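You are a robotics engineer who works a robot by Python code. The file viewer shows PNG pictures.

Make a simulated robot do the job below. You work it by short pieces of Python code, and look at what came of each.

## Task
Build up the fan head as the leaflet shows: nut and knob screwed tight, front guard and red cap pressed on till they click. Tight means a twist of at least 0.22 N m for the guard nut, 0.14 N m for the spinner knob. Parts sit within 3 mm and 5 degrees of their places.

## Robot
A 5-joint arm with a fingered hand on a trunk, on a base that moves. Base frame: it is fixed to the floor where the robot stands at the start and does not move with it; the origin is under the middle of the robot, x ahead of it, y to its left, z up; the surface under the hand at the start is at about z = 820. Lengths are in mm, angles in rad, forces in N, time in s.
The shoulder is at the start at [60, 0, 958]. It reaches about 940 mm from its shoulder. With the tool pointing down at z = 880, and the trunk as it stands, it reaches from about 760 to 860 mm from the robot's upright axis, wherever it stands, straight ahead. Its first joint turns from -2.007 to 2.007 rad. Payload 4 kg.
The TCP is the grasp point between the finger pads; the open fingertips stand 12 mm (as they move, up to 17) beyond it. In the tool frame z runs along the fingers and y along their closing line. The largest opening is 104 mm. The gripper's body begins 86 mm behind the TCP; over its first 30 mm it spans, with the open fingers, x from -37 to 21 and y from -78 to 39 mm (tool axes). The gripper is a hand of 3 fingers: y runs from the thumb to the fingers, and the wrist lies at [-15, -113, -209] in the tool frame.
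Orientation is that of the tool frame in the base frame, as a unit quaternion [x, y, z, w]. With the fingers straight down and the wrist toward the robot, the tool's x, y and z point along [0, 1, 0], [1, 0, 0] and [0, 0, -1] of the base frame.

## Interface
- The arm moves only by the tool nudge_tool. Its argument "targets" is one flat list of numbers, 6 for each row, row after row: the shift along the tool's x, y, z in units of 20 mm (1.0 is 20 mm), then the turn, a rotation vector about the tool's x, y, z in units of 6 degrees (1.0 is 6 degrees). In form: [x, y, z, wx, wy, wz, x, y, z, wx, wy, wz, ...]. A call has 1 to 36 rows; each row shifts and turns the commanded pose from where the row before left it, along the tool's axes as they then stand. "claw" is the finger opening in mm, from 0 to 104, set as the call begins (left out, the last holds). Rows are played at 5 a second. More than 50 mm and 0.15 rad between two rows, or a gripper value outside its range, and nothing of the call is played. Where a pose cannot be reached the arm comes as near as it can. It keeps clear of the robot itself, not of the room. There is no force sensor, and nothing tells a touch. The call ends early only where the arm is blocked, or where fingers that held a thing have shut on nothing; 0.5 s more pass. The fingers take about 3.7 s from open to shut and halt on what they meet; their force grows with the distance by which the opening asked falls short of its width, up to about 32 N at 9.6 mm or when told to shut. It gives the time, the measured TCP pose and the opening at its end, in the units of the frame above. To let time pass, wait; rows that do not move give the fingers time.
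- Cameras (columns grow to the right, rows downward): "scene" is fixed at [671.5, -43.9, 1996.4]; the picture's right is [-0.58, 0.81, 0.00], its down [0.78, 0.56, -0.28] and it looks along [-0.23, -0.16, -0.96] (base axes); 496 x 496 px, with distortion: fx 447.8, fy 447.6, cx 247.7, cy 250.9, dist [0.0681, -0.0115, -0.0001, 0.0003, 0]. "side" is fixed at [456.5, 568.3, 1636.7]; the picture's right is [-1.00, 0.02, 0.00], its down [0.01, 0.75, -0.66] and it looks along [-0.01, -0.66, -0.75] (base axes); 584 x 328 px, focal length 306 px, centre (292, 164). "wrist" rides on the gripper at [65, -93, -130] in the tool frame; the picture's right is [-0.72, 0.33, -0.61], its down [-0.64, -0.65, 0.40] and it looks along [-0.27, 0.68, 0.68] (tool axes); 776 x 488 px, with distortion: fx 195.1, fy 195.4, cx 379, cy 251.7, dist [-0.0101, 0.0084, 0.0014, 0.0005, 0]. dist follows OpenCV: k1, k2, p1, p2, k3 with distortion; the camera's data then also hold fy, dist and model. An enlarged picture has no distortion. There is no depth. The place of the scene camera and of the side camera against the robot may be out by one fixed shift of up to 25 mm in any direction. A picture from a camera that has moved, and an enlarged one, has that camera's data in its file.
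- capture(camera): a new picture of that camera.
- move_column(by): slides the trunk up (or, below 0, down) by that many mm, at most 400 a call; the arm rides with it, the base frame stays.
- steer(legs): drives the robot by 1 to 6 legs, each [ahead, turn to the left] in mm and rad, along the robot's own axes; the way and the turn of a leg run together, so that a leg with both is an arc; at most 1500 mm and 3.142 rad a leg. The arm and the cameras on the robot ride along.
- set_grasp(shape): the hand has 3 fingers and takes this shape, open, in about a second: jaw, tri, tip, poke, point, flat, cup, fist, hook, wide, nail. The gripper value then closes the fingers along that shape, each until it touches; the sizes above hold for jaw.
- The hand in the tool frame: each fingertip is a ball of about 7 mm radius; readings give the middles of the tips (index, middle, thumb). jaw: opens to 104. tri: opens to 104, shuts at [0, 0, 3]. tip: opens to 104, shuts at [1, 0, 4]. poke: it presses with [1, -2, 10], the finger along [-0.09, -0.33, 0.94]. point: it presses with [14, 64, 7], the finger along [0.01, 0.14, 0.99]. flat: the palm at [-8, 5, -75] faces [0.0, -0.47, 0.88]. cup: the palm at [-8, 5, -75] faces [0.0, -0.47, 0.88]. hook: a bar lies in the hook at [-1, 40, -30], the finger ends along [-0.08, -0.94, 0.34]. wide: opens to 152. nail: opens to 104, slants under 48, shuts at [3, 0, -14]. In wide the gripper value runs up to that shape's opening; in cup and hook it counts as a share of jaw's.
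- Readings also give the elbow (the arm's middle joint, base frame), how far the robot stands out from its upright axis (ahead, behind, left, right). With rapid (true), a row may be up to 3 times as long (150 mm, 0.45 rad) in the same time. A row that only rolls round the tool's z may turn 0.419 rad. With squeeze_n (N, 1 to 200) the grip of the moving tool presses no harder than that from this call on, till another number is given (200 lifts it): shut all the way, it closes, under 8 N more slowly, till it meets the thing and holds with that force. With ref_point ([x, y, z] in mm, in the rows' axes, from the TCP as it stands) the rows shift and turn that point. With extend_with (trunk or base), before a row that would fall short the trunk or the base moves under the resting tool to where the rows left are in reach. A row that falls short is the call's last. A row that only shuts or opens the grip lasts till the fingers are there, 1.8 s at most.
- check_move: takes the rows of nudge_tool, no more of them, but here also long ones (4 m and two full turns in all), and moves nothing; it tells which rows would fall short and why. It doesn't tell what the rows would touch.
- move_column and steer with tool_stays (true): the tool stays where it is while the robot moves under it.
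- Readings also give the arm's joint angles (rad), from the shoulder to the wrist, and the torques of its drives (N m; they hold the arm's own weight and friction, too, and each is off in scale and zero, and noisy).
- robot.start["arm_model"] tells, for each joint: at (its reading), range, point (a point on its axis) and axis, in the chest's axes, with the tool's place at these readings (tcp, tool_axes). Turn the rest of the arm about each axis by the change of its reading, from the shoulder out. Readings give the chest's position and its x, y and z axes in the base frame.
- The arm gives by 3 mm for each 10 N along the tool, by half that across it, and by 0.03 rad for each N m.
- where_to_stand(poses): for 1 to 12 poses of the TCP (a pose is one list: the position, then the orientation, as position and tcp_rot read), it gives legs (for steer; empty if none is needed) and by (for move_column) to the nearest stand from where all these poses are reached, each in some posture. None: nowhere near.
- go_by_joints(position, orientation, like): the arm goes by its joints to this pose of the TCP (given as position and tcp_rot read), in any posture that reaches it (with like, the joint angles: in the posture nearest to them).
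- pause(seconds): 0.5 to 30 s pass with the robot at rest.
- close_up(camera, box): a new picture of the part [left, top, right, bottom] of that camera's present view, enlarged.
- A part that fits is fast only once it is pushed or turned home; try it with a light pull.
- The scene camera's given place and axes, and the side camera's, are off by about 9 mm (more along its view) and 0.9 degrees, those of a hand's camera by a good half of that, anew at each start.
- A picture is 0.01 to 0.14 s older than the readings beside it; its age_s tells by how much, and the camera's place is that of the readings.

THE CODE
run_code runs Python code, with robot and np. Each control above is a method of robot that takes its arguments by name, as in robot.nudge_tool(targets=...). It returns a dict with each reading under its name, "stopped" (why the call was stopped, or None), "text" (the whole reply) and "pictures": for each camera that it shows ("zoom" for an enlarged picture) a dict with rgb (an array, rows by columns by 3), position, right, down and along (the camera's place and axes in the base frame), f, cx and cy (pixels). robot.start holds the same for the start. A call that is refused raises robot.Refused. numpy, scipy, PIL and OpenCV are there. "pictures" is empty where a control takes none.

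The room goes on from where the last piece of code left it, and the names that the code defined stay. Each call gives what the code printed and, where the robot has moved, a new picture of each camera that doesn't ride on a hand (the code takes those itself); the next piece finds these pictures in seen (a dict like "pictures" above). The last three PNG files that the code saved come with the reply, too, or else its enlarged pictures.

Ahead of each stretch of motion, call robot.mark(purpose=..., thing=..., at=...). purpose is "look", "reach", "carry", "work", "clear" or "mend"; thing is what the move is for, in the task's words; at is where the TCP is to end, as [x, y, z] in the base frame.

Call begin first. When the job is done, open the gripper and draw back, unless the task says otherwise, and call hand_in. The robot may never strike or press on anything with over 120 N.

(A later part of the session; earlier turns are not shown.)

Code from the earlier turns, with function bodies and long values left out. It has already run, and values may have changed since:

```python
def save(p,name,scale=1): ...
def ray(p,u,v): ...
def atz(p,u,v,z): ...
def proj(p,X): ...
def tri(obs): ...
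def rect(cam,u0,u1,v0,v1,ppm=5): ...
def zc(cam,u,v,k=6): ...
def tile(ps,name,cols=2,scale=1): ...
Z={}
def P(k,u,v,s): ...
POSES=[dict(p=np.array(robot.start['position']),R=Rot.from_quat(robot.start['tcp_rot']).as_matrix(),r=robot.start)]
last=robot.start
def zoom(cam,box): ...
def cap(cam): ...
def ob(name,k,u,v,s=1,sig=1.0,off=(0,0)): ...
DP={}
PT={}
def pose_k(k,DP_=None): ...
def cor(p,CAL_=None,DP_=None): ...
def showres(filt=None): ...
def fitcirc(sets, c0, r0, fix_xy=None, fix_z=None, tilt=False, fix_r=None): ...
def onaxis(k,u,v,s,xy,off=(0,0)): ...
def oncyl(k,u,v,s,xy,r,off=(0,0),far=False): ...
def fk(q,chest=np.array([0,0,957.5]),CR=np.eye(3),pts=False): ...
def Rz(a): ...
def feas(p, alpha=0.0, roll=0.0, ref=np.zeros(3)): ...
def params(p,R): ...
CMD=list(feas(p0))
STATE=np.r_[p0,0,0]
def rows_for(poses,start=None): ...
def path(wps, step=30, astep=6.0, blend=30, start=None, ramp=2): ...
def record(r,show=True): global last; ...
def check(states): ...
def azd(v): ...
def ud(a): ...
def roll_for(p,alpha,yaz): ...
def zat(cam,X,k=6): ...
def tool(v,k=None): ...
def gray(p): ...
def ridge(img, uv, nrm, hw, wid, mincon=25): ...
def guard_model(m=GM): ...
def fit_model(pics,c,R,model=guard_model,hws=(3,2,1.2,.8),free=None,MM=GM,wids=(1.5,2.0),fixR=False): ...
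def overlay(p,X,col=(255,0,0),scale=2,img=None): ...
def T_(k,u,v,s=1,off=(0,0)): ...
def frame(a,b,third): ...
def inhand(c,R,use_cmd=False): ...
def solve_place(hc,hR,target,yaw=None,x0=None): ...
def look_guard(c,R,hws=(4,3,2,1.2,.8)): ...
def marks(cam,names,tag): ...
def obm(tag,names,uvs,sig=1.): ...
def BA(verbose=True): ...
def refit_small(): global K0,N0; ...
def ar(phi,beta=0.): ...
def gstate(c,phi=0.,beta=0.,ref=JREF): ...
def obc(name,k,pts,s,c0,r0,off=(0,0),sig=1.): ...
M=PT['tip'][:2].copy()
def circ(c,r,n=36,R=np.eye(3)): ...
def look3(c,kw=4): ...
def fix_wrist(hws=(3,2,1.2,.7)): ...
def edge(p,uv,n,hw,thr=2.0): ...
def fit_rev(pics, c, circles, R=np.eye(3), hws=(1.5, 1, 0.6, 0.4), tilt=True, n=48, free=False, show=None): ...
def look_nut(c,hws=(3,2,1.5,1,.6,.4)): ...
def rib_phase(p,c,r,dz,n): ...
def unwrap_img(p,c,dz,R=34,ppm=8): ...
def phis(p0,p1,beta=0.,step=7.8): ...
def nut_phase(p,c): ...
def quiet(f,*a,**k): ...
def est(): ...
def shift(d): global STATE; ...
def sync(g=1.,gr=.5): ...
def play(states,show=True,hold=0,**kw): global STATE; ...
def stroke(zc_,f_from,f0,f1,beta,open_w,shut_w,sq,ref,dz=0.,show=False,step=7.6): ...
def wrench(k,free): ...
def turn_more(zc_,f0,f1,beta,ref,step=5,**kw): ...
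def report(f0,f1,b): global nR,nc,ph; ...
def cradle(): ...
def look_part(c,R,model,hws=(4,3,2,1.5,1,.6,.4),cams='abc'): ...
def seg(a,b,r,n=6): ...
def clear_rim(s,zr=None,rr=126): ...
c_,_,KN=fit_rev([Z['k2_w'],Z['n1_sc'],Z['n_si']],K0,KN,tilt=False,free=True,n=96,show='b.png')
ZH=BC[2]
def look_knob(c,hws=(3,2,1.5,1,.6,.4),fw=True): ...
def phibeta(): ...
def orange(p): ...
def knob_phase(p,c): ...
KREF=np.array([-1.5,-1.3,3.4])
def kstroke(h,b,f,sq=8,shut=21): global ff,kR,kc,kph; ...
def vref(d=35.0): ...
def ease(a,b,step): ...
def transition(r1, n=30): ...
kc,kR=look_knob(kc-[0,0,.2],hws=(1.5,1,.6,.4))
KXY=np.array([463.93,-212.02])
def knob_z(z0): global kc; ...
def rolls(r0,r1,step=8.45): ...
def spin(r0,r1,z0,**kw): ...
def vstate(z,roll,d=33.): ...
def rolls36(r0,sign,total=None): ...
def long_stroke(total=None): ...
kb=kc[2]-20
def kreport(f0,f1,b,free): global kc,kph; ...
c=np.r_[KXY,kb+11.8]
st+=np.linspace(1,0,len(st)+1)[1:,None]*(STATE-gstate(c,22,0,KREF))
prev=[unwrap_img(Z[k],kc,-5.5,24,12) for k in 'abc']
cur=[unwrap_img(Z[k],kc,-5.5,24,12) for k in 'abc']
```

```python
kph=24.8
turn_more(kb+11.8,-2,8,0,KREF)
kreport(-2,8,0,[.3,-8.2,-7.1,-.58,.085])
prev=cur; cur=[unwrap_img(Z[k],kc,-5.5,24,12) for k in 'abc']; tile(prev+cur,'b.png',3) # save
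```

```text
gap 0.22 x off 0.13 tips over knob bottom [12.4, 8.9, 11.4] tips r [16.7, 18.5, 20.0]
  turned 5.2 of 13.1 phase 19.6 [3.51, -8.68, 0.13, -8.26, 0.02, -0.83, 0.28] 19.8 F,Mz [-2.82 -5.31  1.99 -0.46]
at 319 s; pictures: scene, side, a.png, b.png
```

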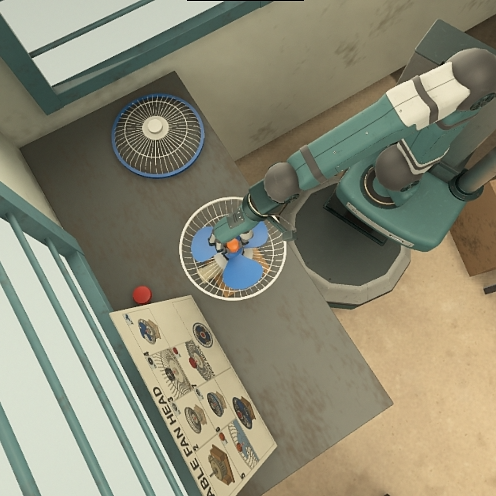

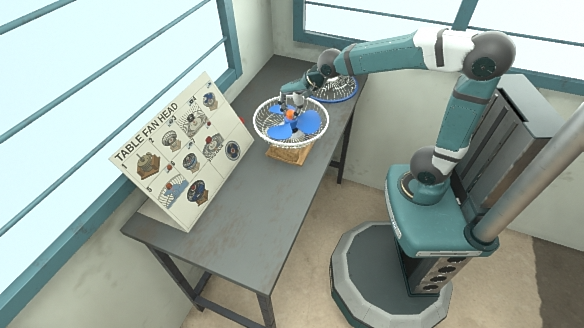

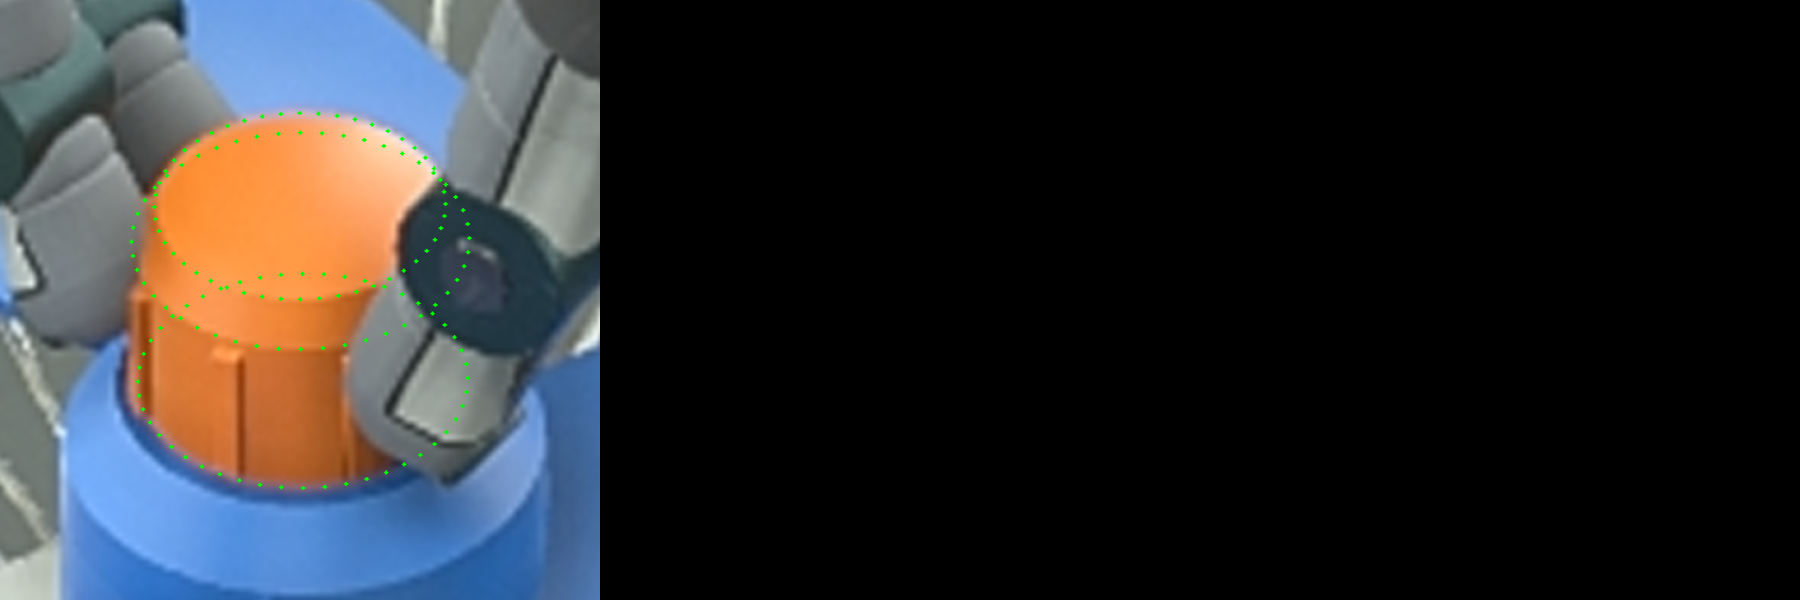

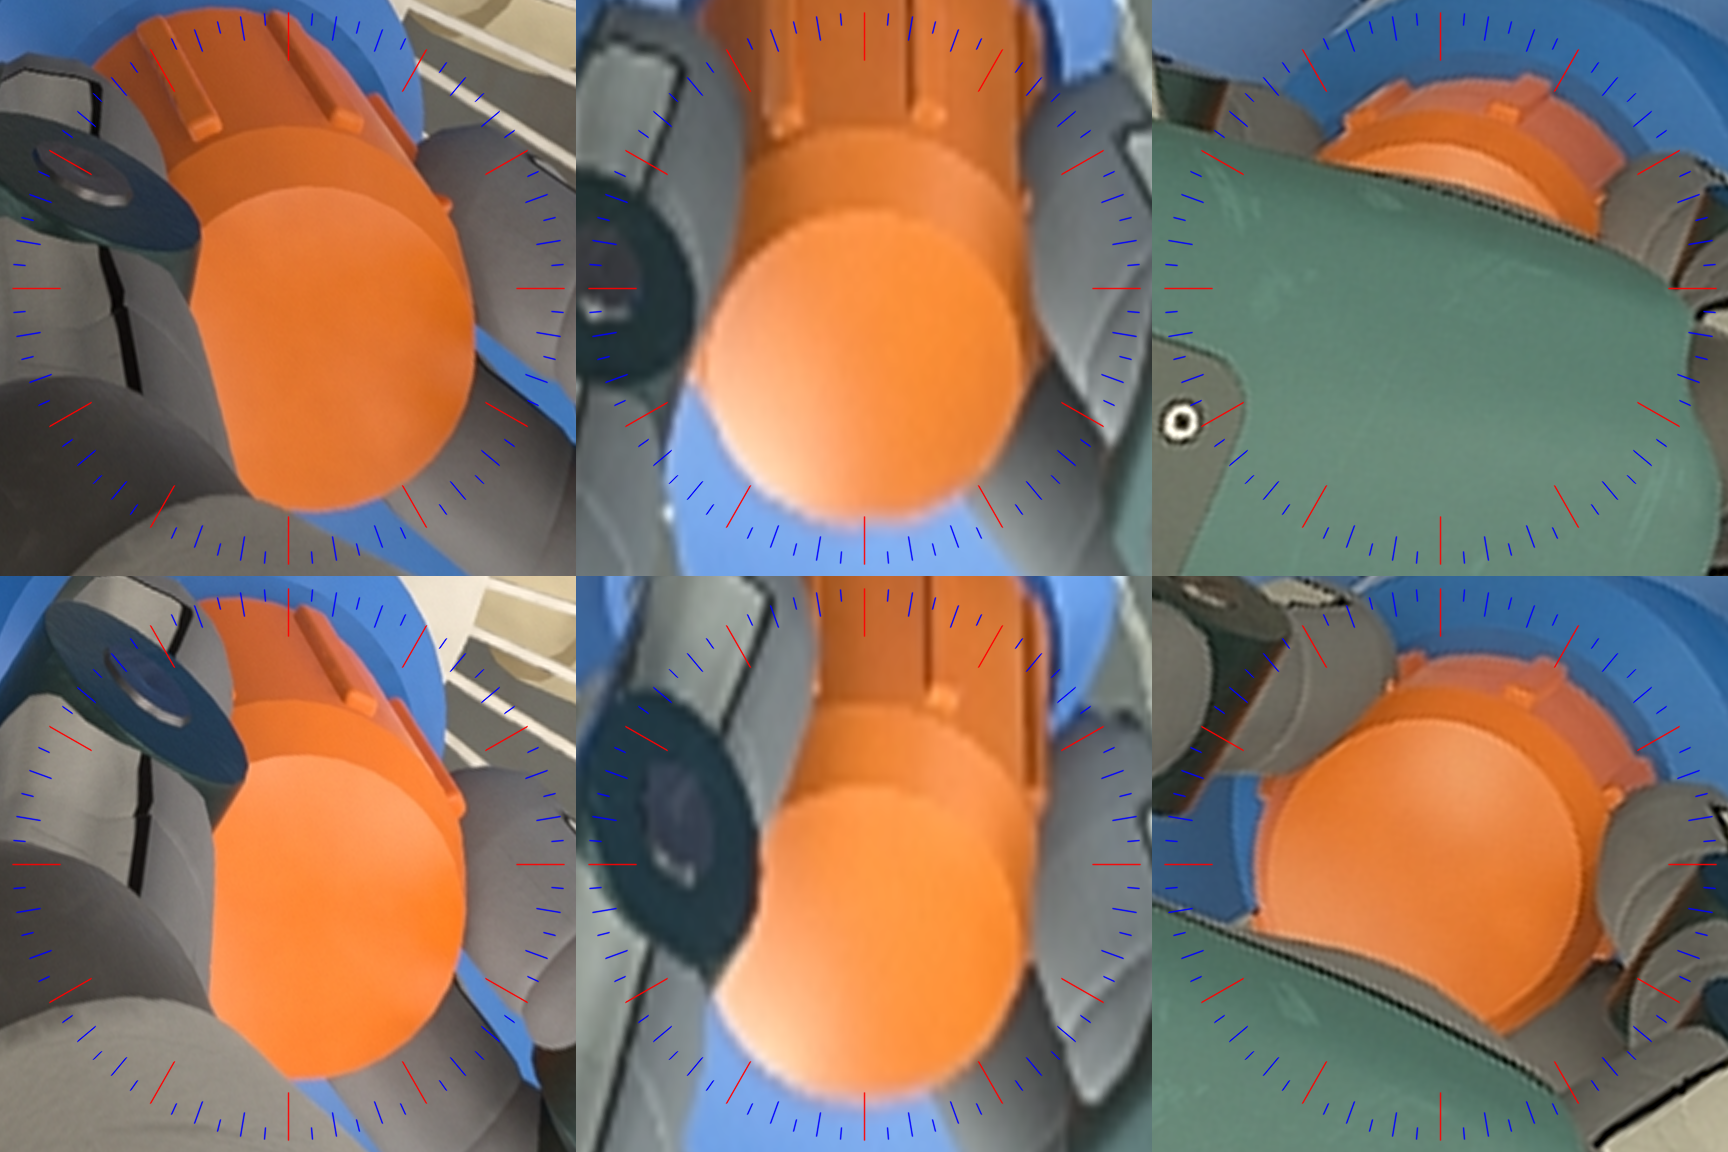

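```python
FG=[(18.7,0,'all'),(36.1,-10,'all'),(129.8,-47.2,'all'),(129.8,-57,'near'),(19.8,-10,'near')]
F0,_,FG=fit_rev([Z['f1_sc'],Z['f2_sc'],Z['f_si']],PT['fT'],FG,tilt=False,free=True,n=96,hws=(2,1.5,1,.6),show='c.png')
FREF=np.array([-1.5,-1.,3.4])
s1=gstate(F0+[0,0,20],0,-1.5,FREF)
w1=STATE+[0,0,45,0,0]; w2=s1.copy(); w2[2]=1005; w2[:2]+=(M-F0[:2])*.1
st=path([w1,w2,s1],step=32,blend=30); check(st); print(min(clear_rim(s)[0] for s in st[4:]))
robot.mark(purpose='clear',thing='spinner knob',at=[float(x) for x in w1[:3]])
play(st[:2],hold=1,claw=54,show=False)
robot.mark(purpose='reach',thing='front guard',at=[float(s1[0]),float(s1[1]),879.])
play(st[2:]); print(sync())
Z['f3_w']=zat('wrist',F0,3)
fc,_=fit_rev([Z['f3_w']],F0,[FG[0],FG[1],FG[4]],tilt=False,hws=(3,2,1.5,1,.5))
save(Z['f3_w'],'a.png',1.5)
Z['b']=zat('side',kc,6);Z['c']=zat('scene',kc,6); KC,_=fit_rev([Z['b'],Z['c']],kc,KN,show='b.png'); print('knob phase',knob_phase(Z['c'],KC),'gap',KC[2]-20.06-ZH)
```

```text
rev n 981 inliers 722 c [ 294.3  -601.76  880.08] off axis [-169.48 -389.84] tilt [ 0. -0.] [[19.0, 0.0, 'all'], [36.02, -10.99, 'all'], [130.04, -48.66, 'all'], [129.96, -58.62, 'near'], [19.93, -11.36, 'near']]
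19 rows: every row is in reach
fingertips at the last pose, as now bent (base frame): [[307.0, -613.0, 901.0], [292.0, -622.0, 901.0], [288.0, -584.0, 901.0]]
43.1
k 97 t 325.3 stopped None pos [ 295.  -601.1  903.2] err [-1.02  1.   -0.31] rot err mrad [2.9  5.21 3.83] w 54.1 
  tips [[5.7, 34.1, 4.3], [-11.0, 34.6, 4.3], [0.2, -35.4, 3.7]] q [1.222, 0.497, 0.0, 1.548, 0.0, 0.428, -0.005] tau [0.56, -18.37, 0.14, -6.76, 0.02, -0.62, 0.07] chest [1.2, 0.6, 958.1]
[-1.21  0.88 -0.22]
rev n 95 inliers 80 c [ 295.81 -602.04  880.33] off axis [-167.97 -390.12] tilt [-0. -0.] 
rev n 166 inliers 153 c [ 463.94 -212.03  988.55] off axis [ 0.16 -0.11] tilt [-0.1  -0.31] 
knob phase 19.8 gap 0.12377830082687069
at 325 s; pictures: scene, side, c.png, a.png, b.png
```

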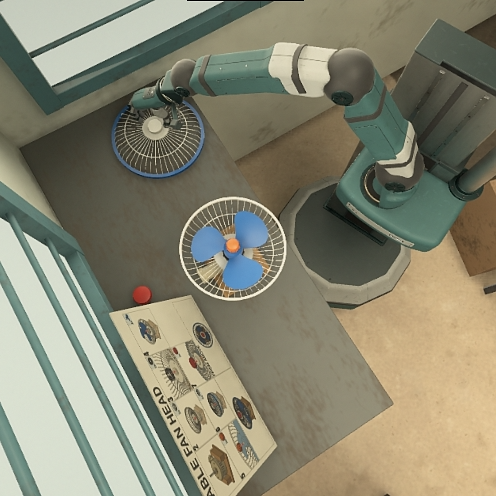

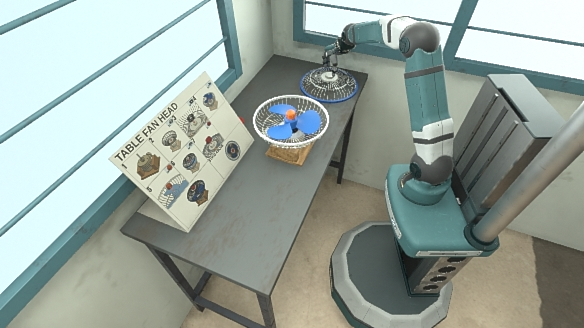

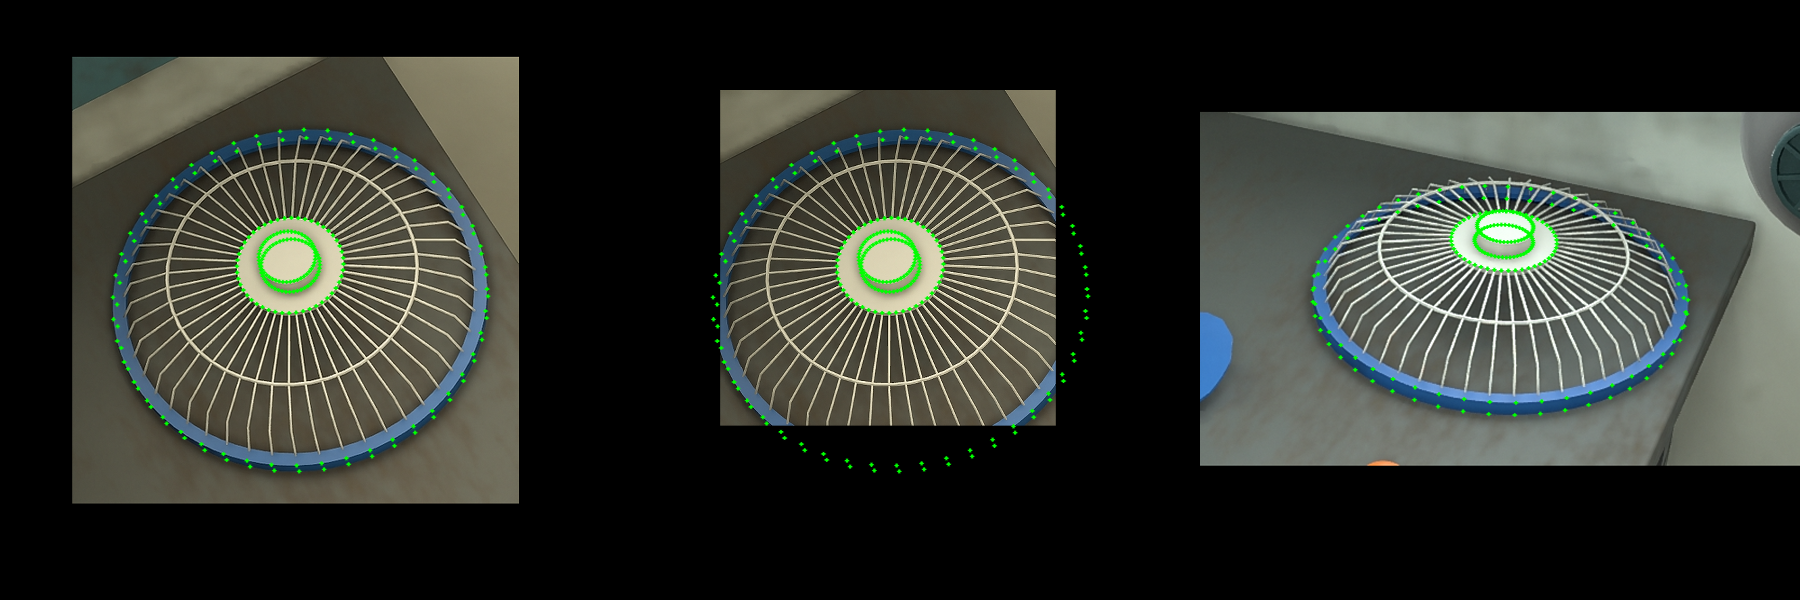

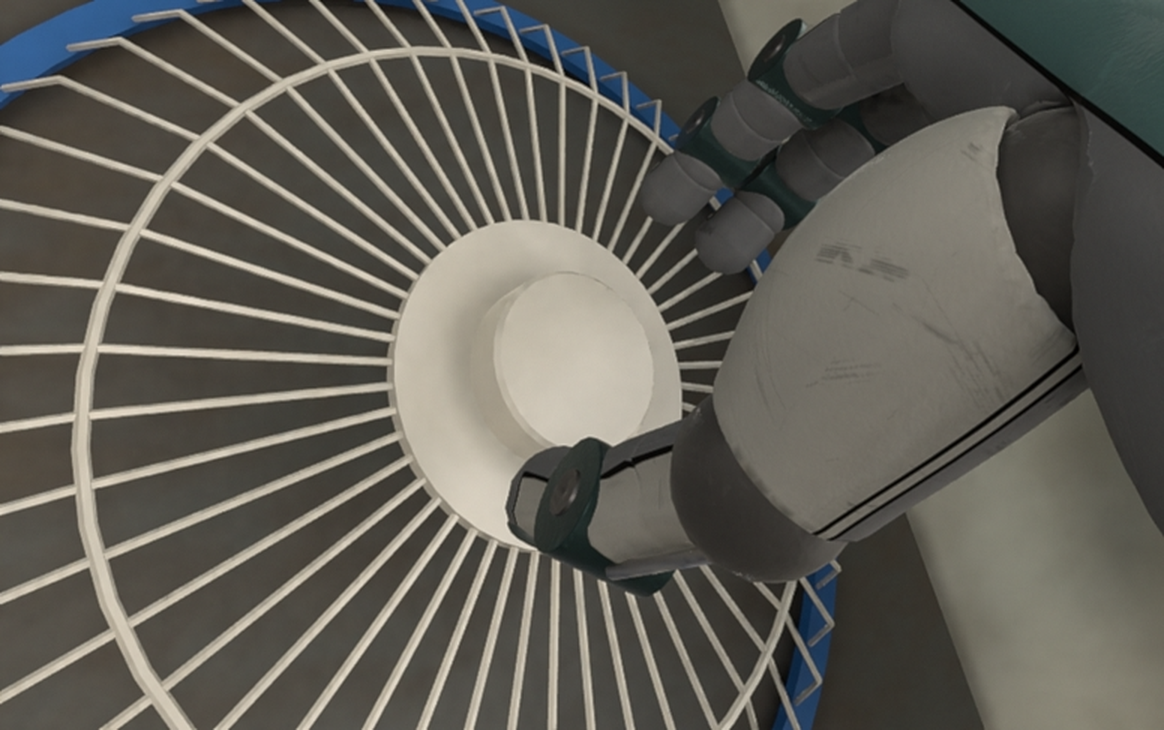

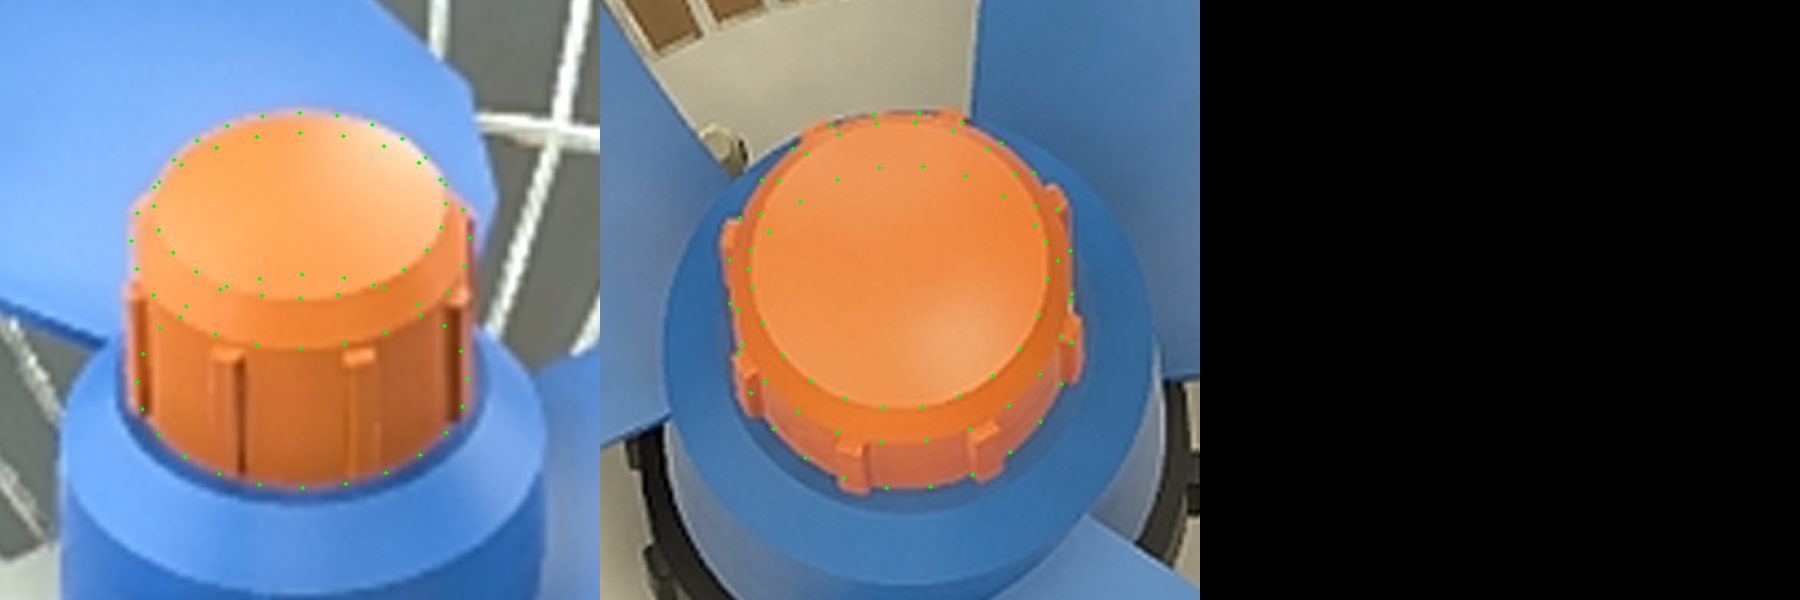

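```python
s1=gstate([295.3,-602,880.2-4.4],0,-1.2,FREF)
play(path([s1],step=9)); 
play([],hold=1,claw=29,squeeze_n=18)
Z['a']=zat('wrist',F0,4);Z['b']=zat('side',F0-[0,0,25],6);Z['c']=zat('scene',F0-[0,0,35],4.5)
fc,fR=fit_rev([Z['b'],Z['c']],F0,FG,hws=(3,2,1.5,1,.6),n=96)
print([ (np.hypot(*(tool(f)-fc)[:2]).round(1),azd(tool(f)-fc).round(0),(tool(f)-fc)[2].round(1)) for f in last['fingertips']])
save(Z['a'],'a.png',1.5);save(Z['b'],'b.png',2)
```

```text
k 98 t 327.2 stopped None pos [ 298.1 -601.9  880.1] err [1.07 0.46 0.88] rot err mrad [-2.91 -2.87  0.25] w 54.1 
  tips [[5.7, 34.1, 4.3], [-11.0, 34.6, 4.3], [0.2, -35.4, 3.7]] q [1.216, 0.527, 0.0, 1.573, 0.0, 0.37, 0.002] tau [0.48, -18.34, 0.17, -6.96, 0.01, -0.59, 0.07] chest [1.2, 0.6, 958.1]
k 99 t 328.3 stopped None pos [ 298.  -601.6  880.4] err [0.97 0.76 1.18] rot err mrad [-2.56 -4.84  0.27] w 33.0 
  tips [[5.6, 22.0, 3.7], [-11.4, 22.8, 4.0], [0.7, -24.2, 3.1]] q [1.218, 0.527, 0.0, 1.573, 0.0, 0.372, 0.002] tau [1.0, -17.62, 0.2, -6.87, 0.03, -0.57, 0.06] chest [1.2, 0.7, 958.1]
rev n 590 inliers 368 c [ 294.77 -603.01  879.96] off axis [-169.01 -391.09] tilt [ 0.05 -0.02] 
[(np.float64(23.7), np.float64(-47.0), np.float64(-2.7)), (np.float64(24.0), np.float64(-89.0), np.float64(-3.0)), (np.float64(24.7), np.float64(100.0), np.float64(-3.3))]
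at 328 s; pictures: scene, side, a.png, b.png
```

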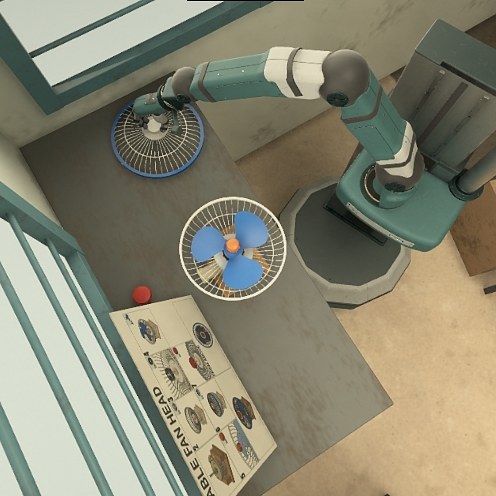

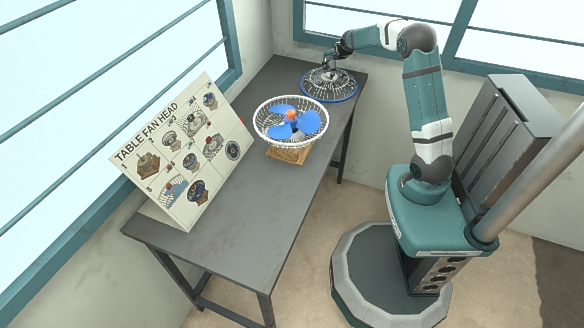

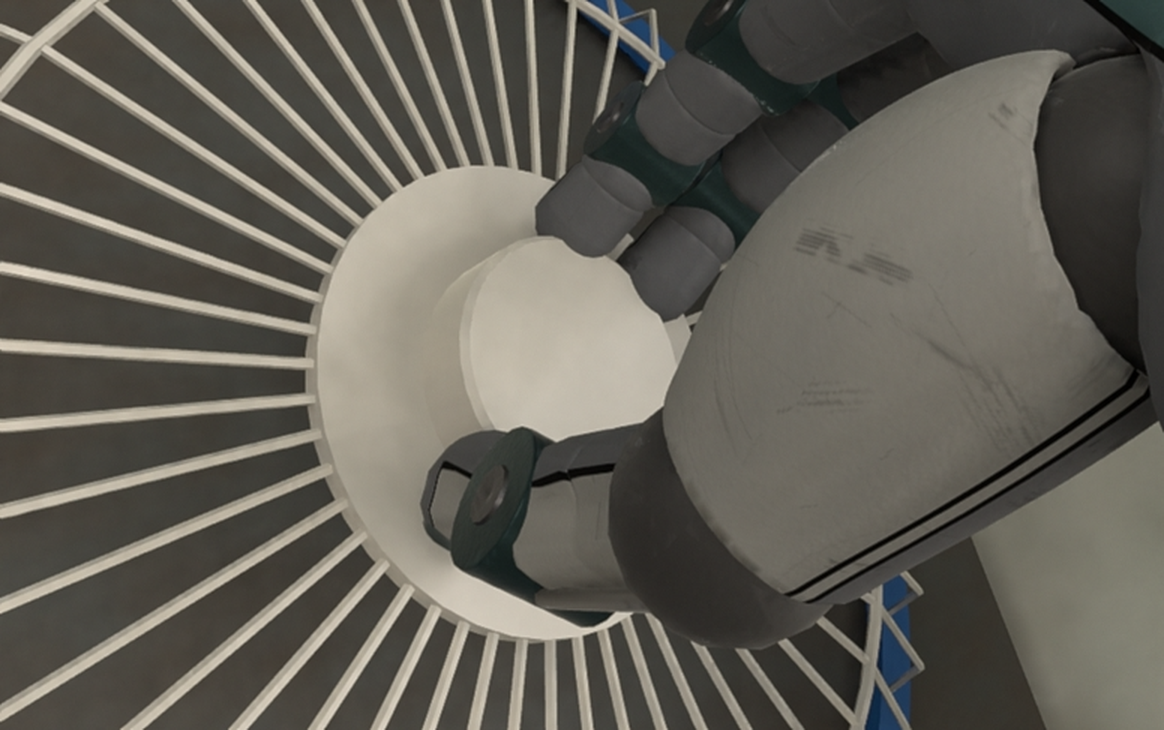

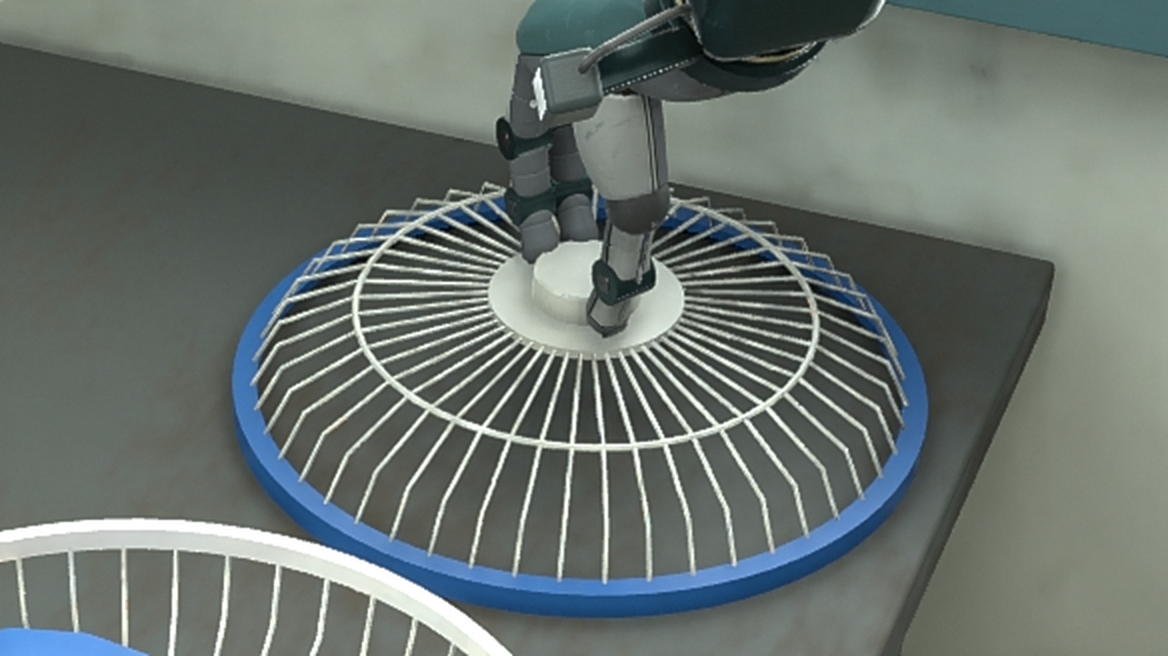

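```python
sync(.7)
hc,hR=inhand(fc,fR,True)
robot.mark(purpose='carry',thing='front guard',at=[float(M[0]),float(M[1]),1018.])
play([STATE+np.array([2,5,22,0,0])*t for t in (.12,.35,.68,1)])
c_=CMD[0]+CMD[1]@hc
Z['b']=zat('side',c_-[0,0,25],6);Z['c']=zat('scene',c_-[0,0,35],4.5)
fc,fR=fit_rev([Z['b'],Z['c']],c_,FG,hws=(4,3,2,1.5,1,.6),n=96,show='a.png'); print('expected',c_)
print([ (np.hypot(*(tool(f)-fc)[:2]).round(1),azd(tool(f)-fc).round(0),(tool(f)-fc)[2].round(1)) for f in last['fingertips']])
save(Z['b'],'b.png',2)
```

```text
k 100 t 329.6 stopped None pos [ 298.2 -596.8  903.5] err [-1.37 -0.08  1.77] rot err mrad [ 1.36 -4.13 -4.14] w 31.0 
  tips [[5.6, 22.0, 3.7], [-11.4, 22.8, 4.0], [0.6, -24.9, 3.1]] q [1.213, 0.489, 0.0, 1.56, 0.0, 0.426, 0.005] tau [0.66, -18.56, 0.14, -8.14, 0.01, -0.7, 0.09] chest [1.3, 0.3, 958.1]
rev n 590 inliers 336 c [ 295.61 -597.55  901.48] off axis [-168.17 -385.63] tilt [-0.93 -0.68] 
expected [ 296.78 -598.03  901.96]
[(np.float64(23.8), np.float64(-49.0), np.float64(-1.2)), (np.float64(24.7), np.float64(-90.0), np.float64(-1.5)), (np.float64(24.9), np.float64(103.0), np.float64(-1.6))]
at 330 s; pictures: scene, side, a.png, b.png
```

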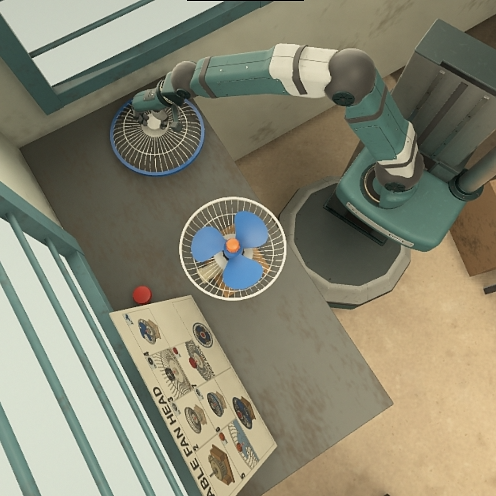

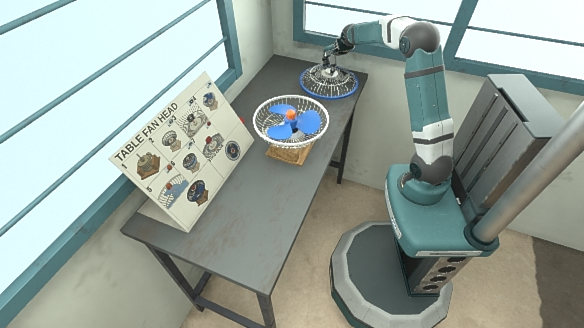

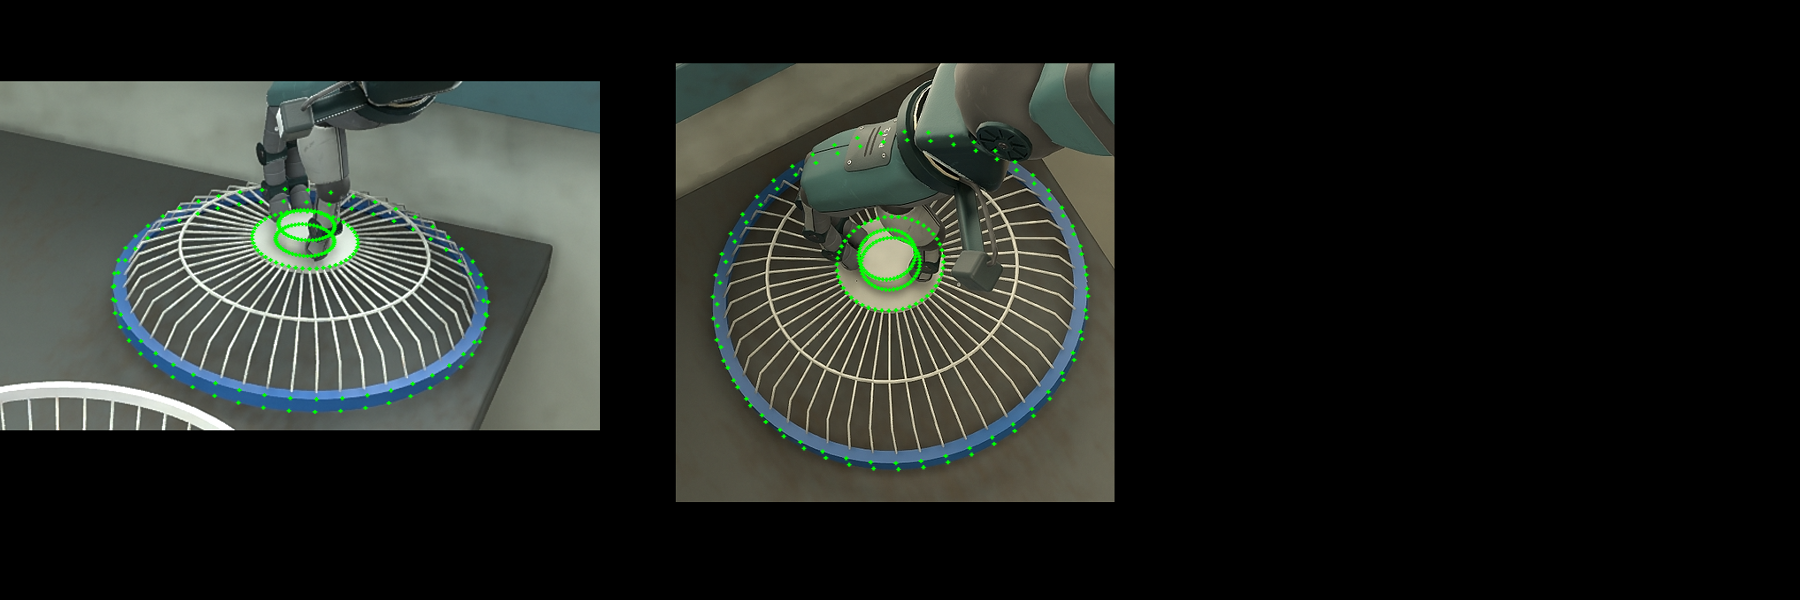

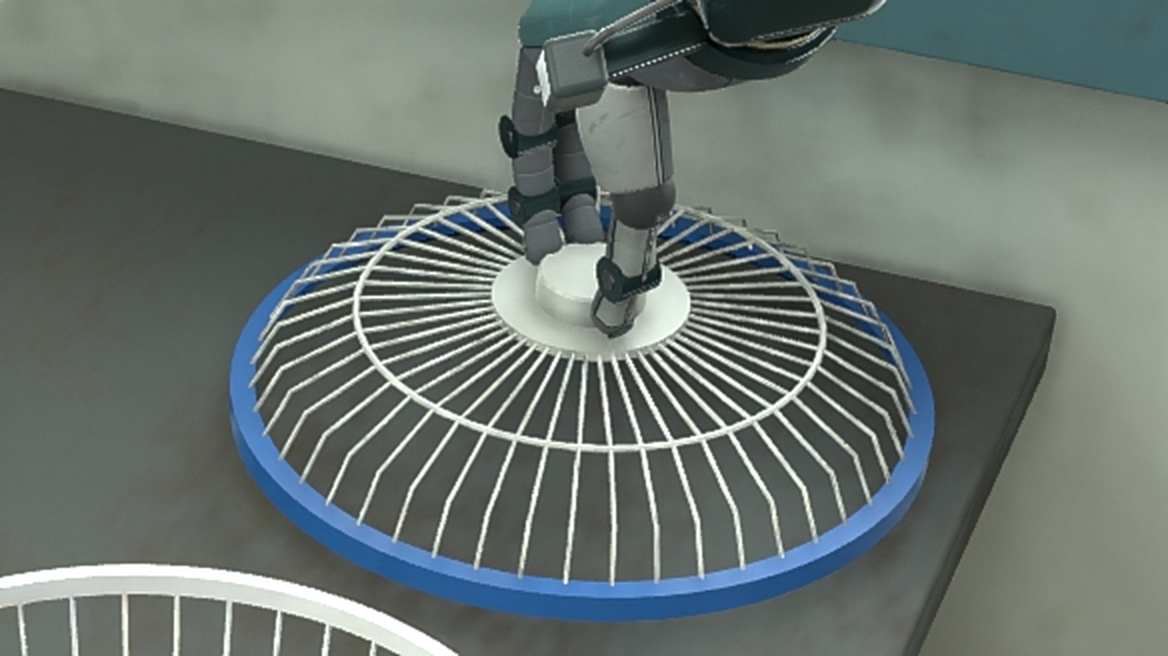

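```python
import inspect
Z['g0']=Z['a']
Z['a']=zat('wrist',fc,4)
c1,R1=fit_rev([Z['a']],fc,[FG[0],FG[1],FG[4]],R=fR)
print(inhand(c1,R1)[0],hc)
tile([Z['g0'],Z['a']],'b.png',2)
w=cap('wrist'); save(w,'c.png',1.5)
s1=cap('scene'); s2=cap('side'); tile([s1,s2],'a.png',2,1.5)
```

```text
rev n 66 inliers 60 c [ 295.11 -597.28  901.02] off axis [-168.67 -385.36] tilt [-1.07 -0.88] 
[-3.08 -0.68  2.46] [-3.08  0.25 -0.22]
at 330 s; pictures: b.png, c.png, a.png
```

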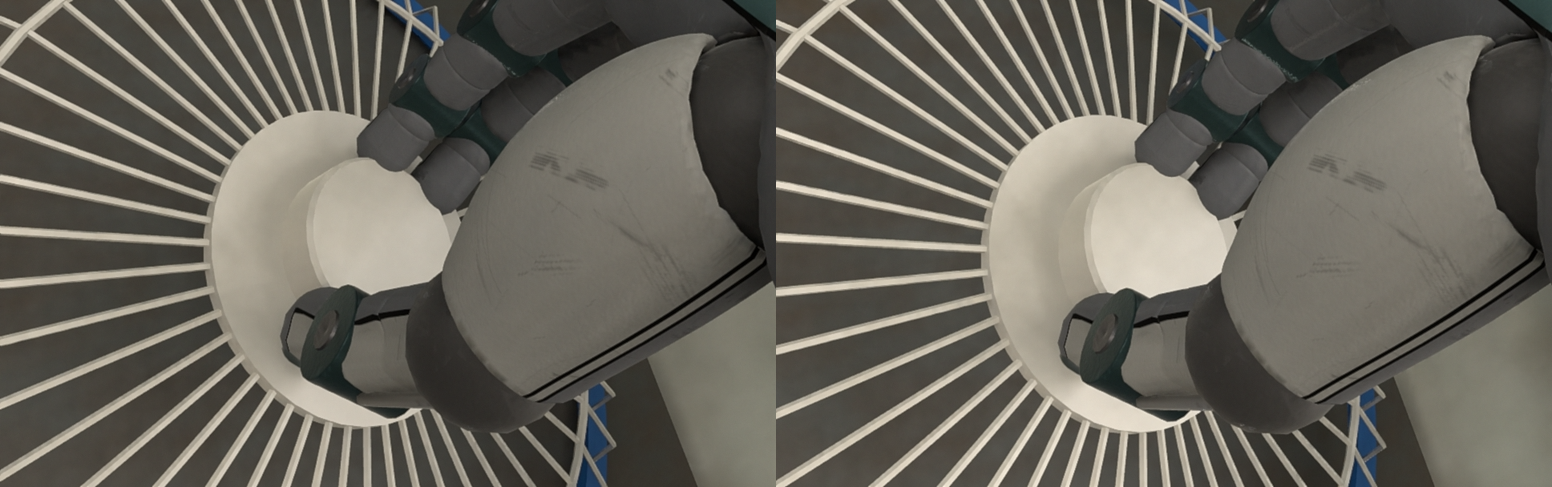

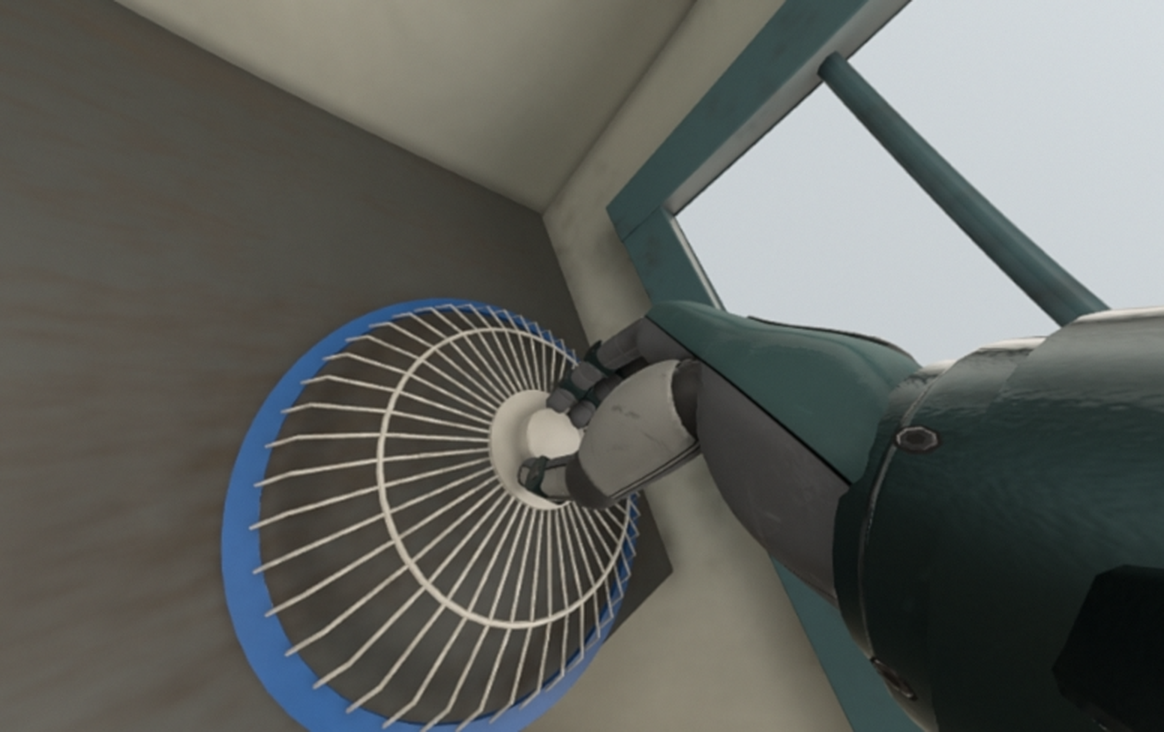

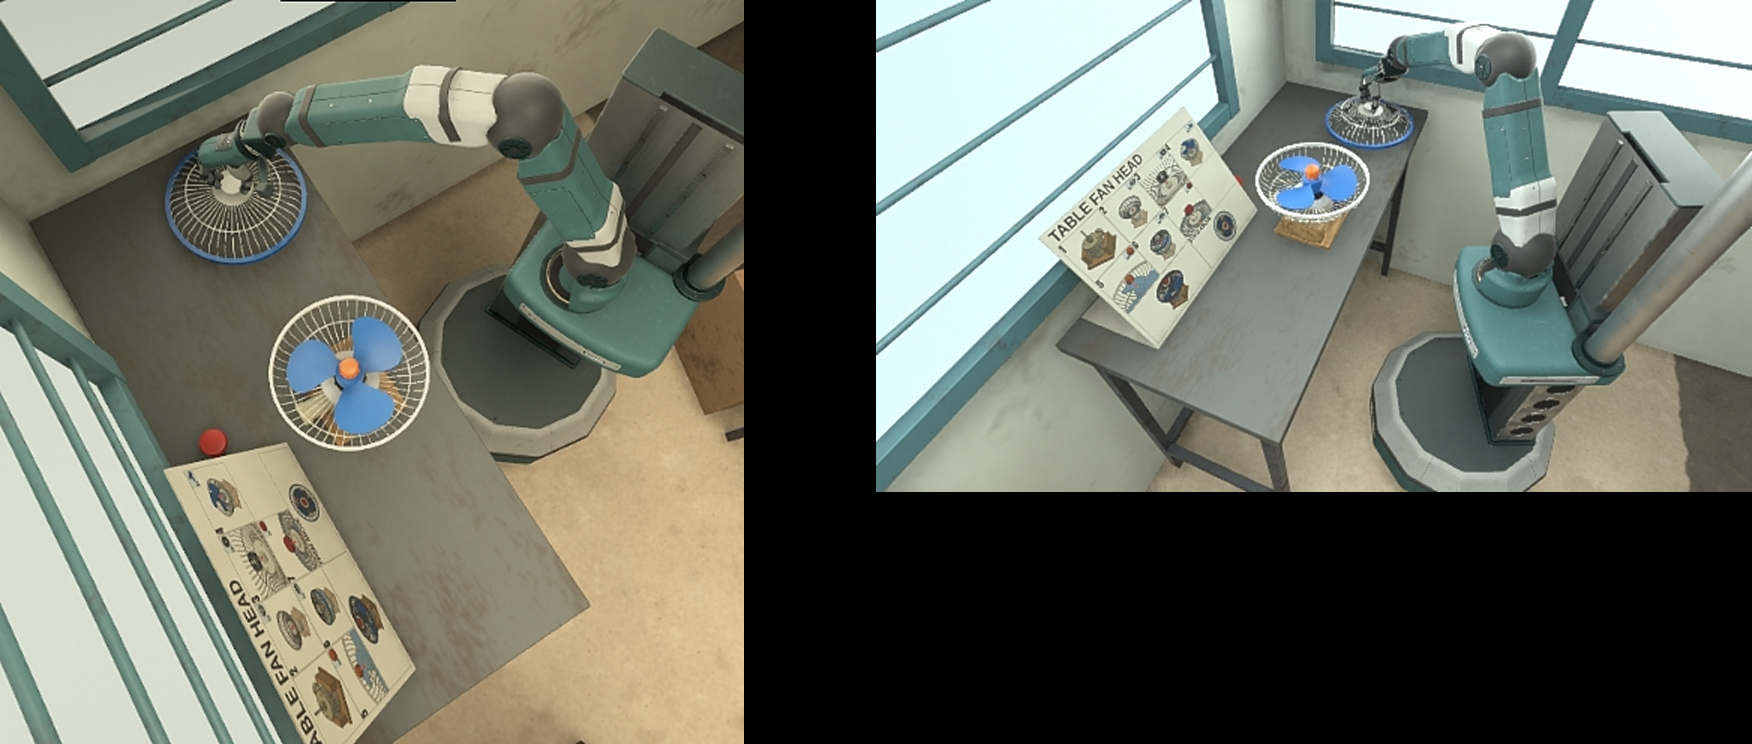

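```python
print(Z['g0']['k'],Z['a']['k'],len(POSES))
for key in ['g0','a']:
    z=Z[key]; t,S=pose_k(z['k']); c0=t+S@np.array([-3.08,0,1.0])
    c1,R1=fit_rev([z],c0,[FG[0],FG[1],FG[4]],R=fR,hws=(2,1.5,1,.6,.4))
    print(key,S.T@(c1-t), POSES[z['k']]['r'].keys() if key=='g0' else '')
for k in range(len(POSES)-3,len(POSES)):
    print(k,{a:b for a,b in POSES[k]['r'].items() if a not in ('text','pictures')})
```

```text
99 100 101
rev n 66 inliers 59 c [ 294.73 -603.    878.68] off axis [-169.06 -391.08] tilt [-0.12 -0.27] 
g0 [-3.56  0.14  1.71] dict_keys(['stopped', 'text', 'time', 'position', 'tcp_rot', 'width', 'shape', 'fingertips', 'joint angles', 'joint torques', 'elbow', "joints allow a turn about the tool's z of", 'trunk travel left (down, up)', 'robot x, y, heading', 'stands out', 'chest position', 'chest axes', 'pictures'])
rev n 66 inliers 59 c [ 295.12 -597.27  901.03] off axis [-168.66 -385.35] tilt [-1.05 -0.88] 
a [-3.06 -0.68  2.45] 
98 {'stopped': None, 'time': 327.2, 'position': [298.1, -601.9, 880.1], 'tcp_rot': [0.985, 0.175, 0.003, 0.012], 'width': 54.1, 'shape': 'jaw', 'fingertips': [[5.7, 34.1, 4.3], [-11.0, 34.6, 4.3], [0.2, -35.4, 3.7]], 'joint angles': [1.216, 0.527, 0.0, 1.573, 0.0, 0.37, 0.002], 'joint torques': [0.48, -18.34, 0.17, -6.96, 0.01, -0.59, 0.07], 'elbow': [132.0, -188.9, 1230.5], "joints allow a turn about the tool's z of": [0.0, 0.0], 'trunk travel left (down, up)': [-471.0, 519.0], 'robot x, y, heading': [-0.7, -0.7, -0.002], 'stands out': [337.0, 286.0, 326.0, 671.0], 'chest position': [1.2, 0.6, 958.1], 'chest axes': [[1.0, 0.0, 0.0], [0.0, 1.0, 0.0], [0.0, 0.0, 1.0]]}
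99 {'stopped': None, 'time': 328.3, 'position': [298.0, -601.6, 880.4], 'tcp_rot': [0.985, 0.175, 0.004, 0.012], 'width': 33.0, 'shape': 'jaw', 'fingertips': [[5.6, 22.0, 3.7], [-11.4, 22.8, 4.0], [0.7, -24.2, 3.1]], 'joint angles': [1.218, 0.527, 0.0, 1.573, 0.0, 0.372, 0.002], 'joint torques': [1.0, -17.62, 0.2, -6.87, 0.03, -0.57, 0.06], 'elbow': [130.1, -188.4, 1234.2], "joints allow a turn about the tool's z of": [0.0, 0.0], 'trunk travel left (down, up)': [-471.0, 519.0], 'robot x, y, heading': [-0.7, -0.7, -0.002], 'stands out': [337.0, 286.0, 326.0, 665.0], 'chest position': [1.2, 0.7, 958.1], 'chest axes': [[1.0, 0.0, 0.0], [0.0, 1.0, -0.0001], [0.0, 0.0001, 1.0]]}
100 {'stopped': None, 'time': 329.6, 'position': [298.2, -596.8, 903.5], 'tcp_rot': [0.984, 0.176, 0.004, 0.01], 'width': 31.0, 'shape': 'jaw', 'fingertips': [[5.6, 22.0, 3.7], [-11.4, 22.8, 4.0], [0.6, -24.9, 3.1]], 'joint angles': [1.213, 0.489, 0.0, 1.56, 0.0, 0.426, 0.005], 'joint torques': [0.66, -18.56, 0.14, -8.14, 0.01, -0.7, 0.09], 'elbow': [127.9, -180.7, 1239.7], "joints allow a turn about the tool's z of": [0.0, 0.0], 'trunk travel left (down, up)': [-471.0, 519.0], 'robot x, y, heading': [-0.7, -0.7, -0.002], 'stands out': [338.0, 286.0, 326.0, 659.0], 'chest position': [1.3, 0.3, 958.1], 'chest axes': [[1.0, 0.0, -0.0001], [0.0, 1.0, 0.0003], [0.0001, -0.0003, 1.0]]}
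at 330 s; pictures: none, as the robot has not moved
```

```python
a=zat('wrist',fc,8); b=zat('side',fc+[0,0,5],14); c=zat('scene',fc,12)
tile([a,b,c],'a.png',3)
save(a,'b.png',2); save(b,'c.png',2)
```

```text
at 330 s; pictures: b.png, c.png
```

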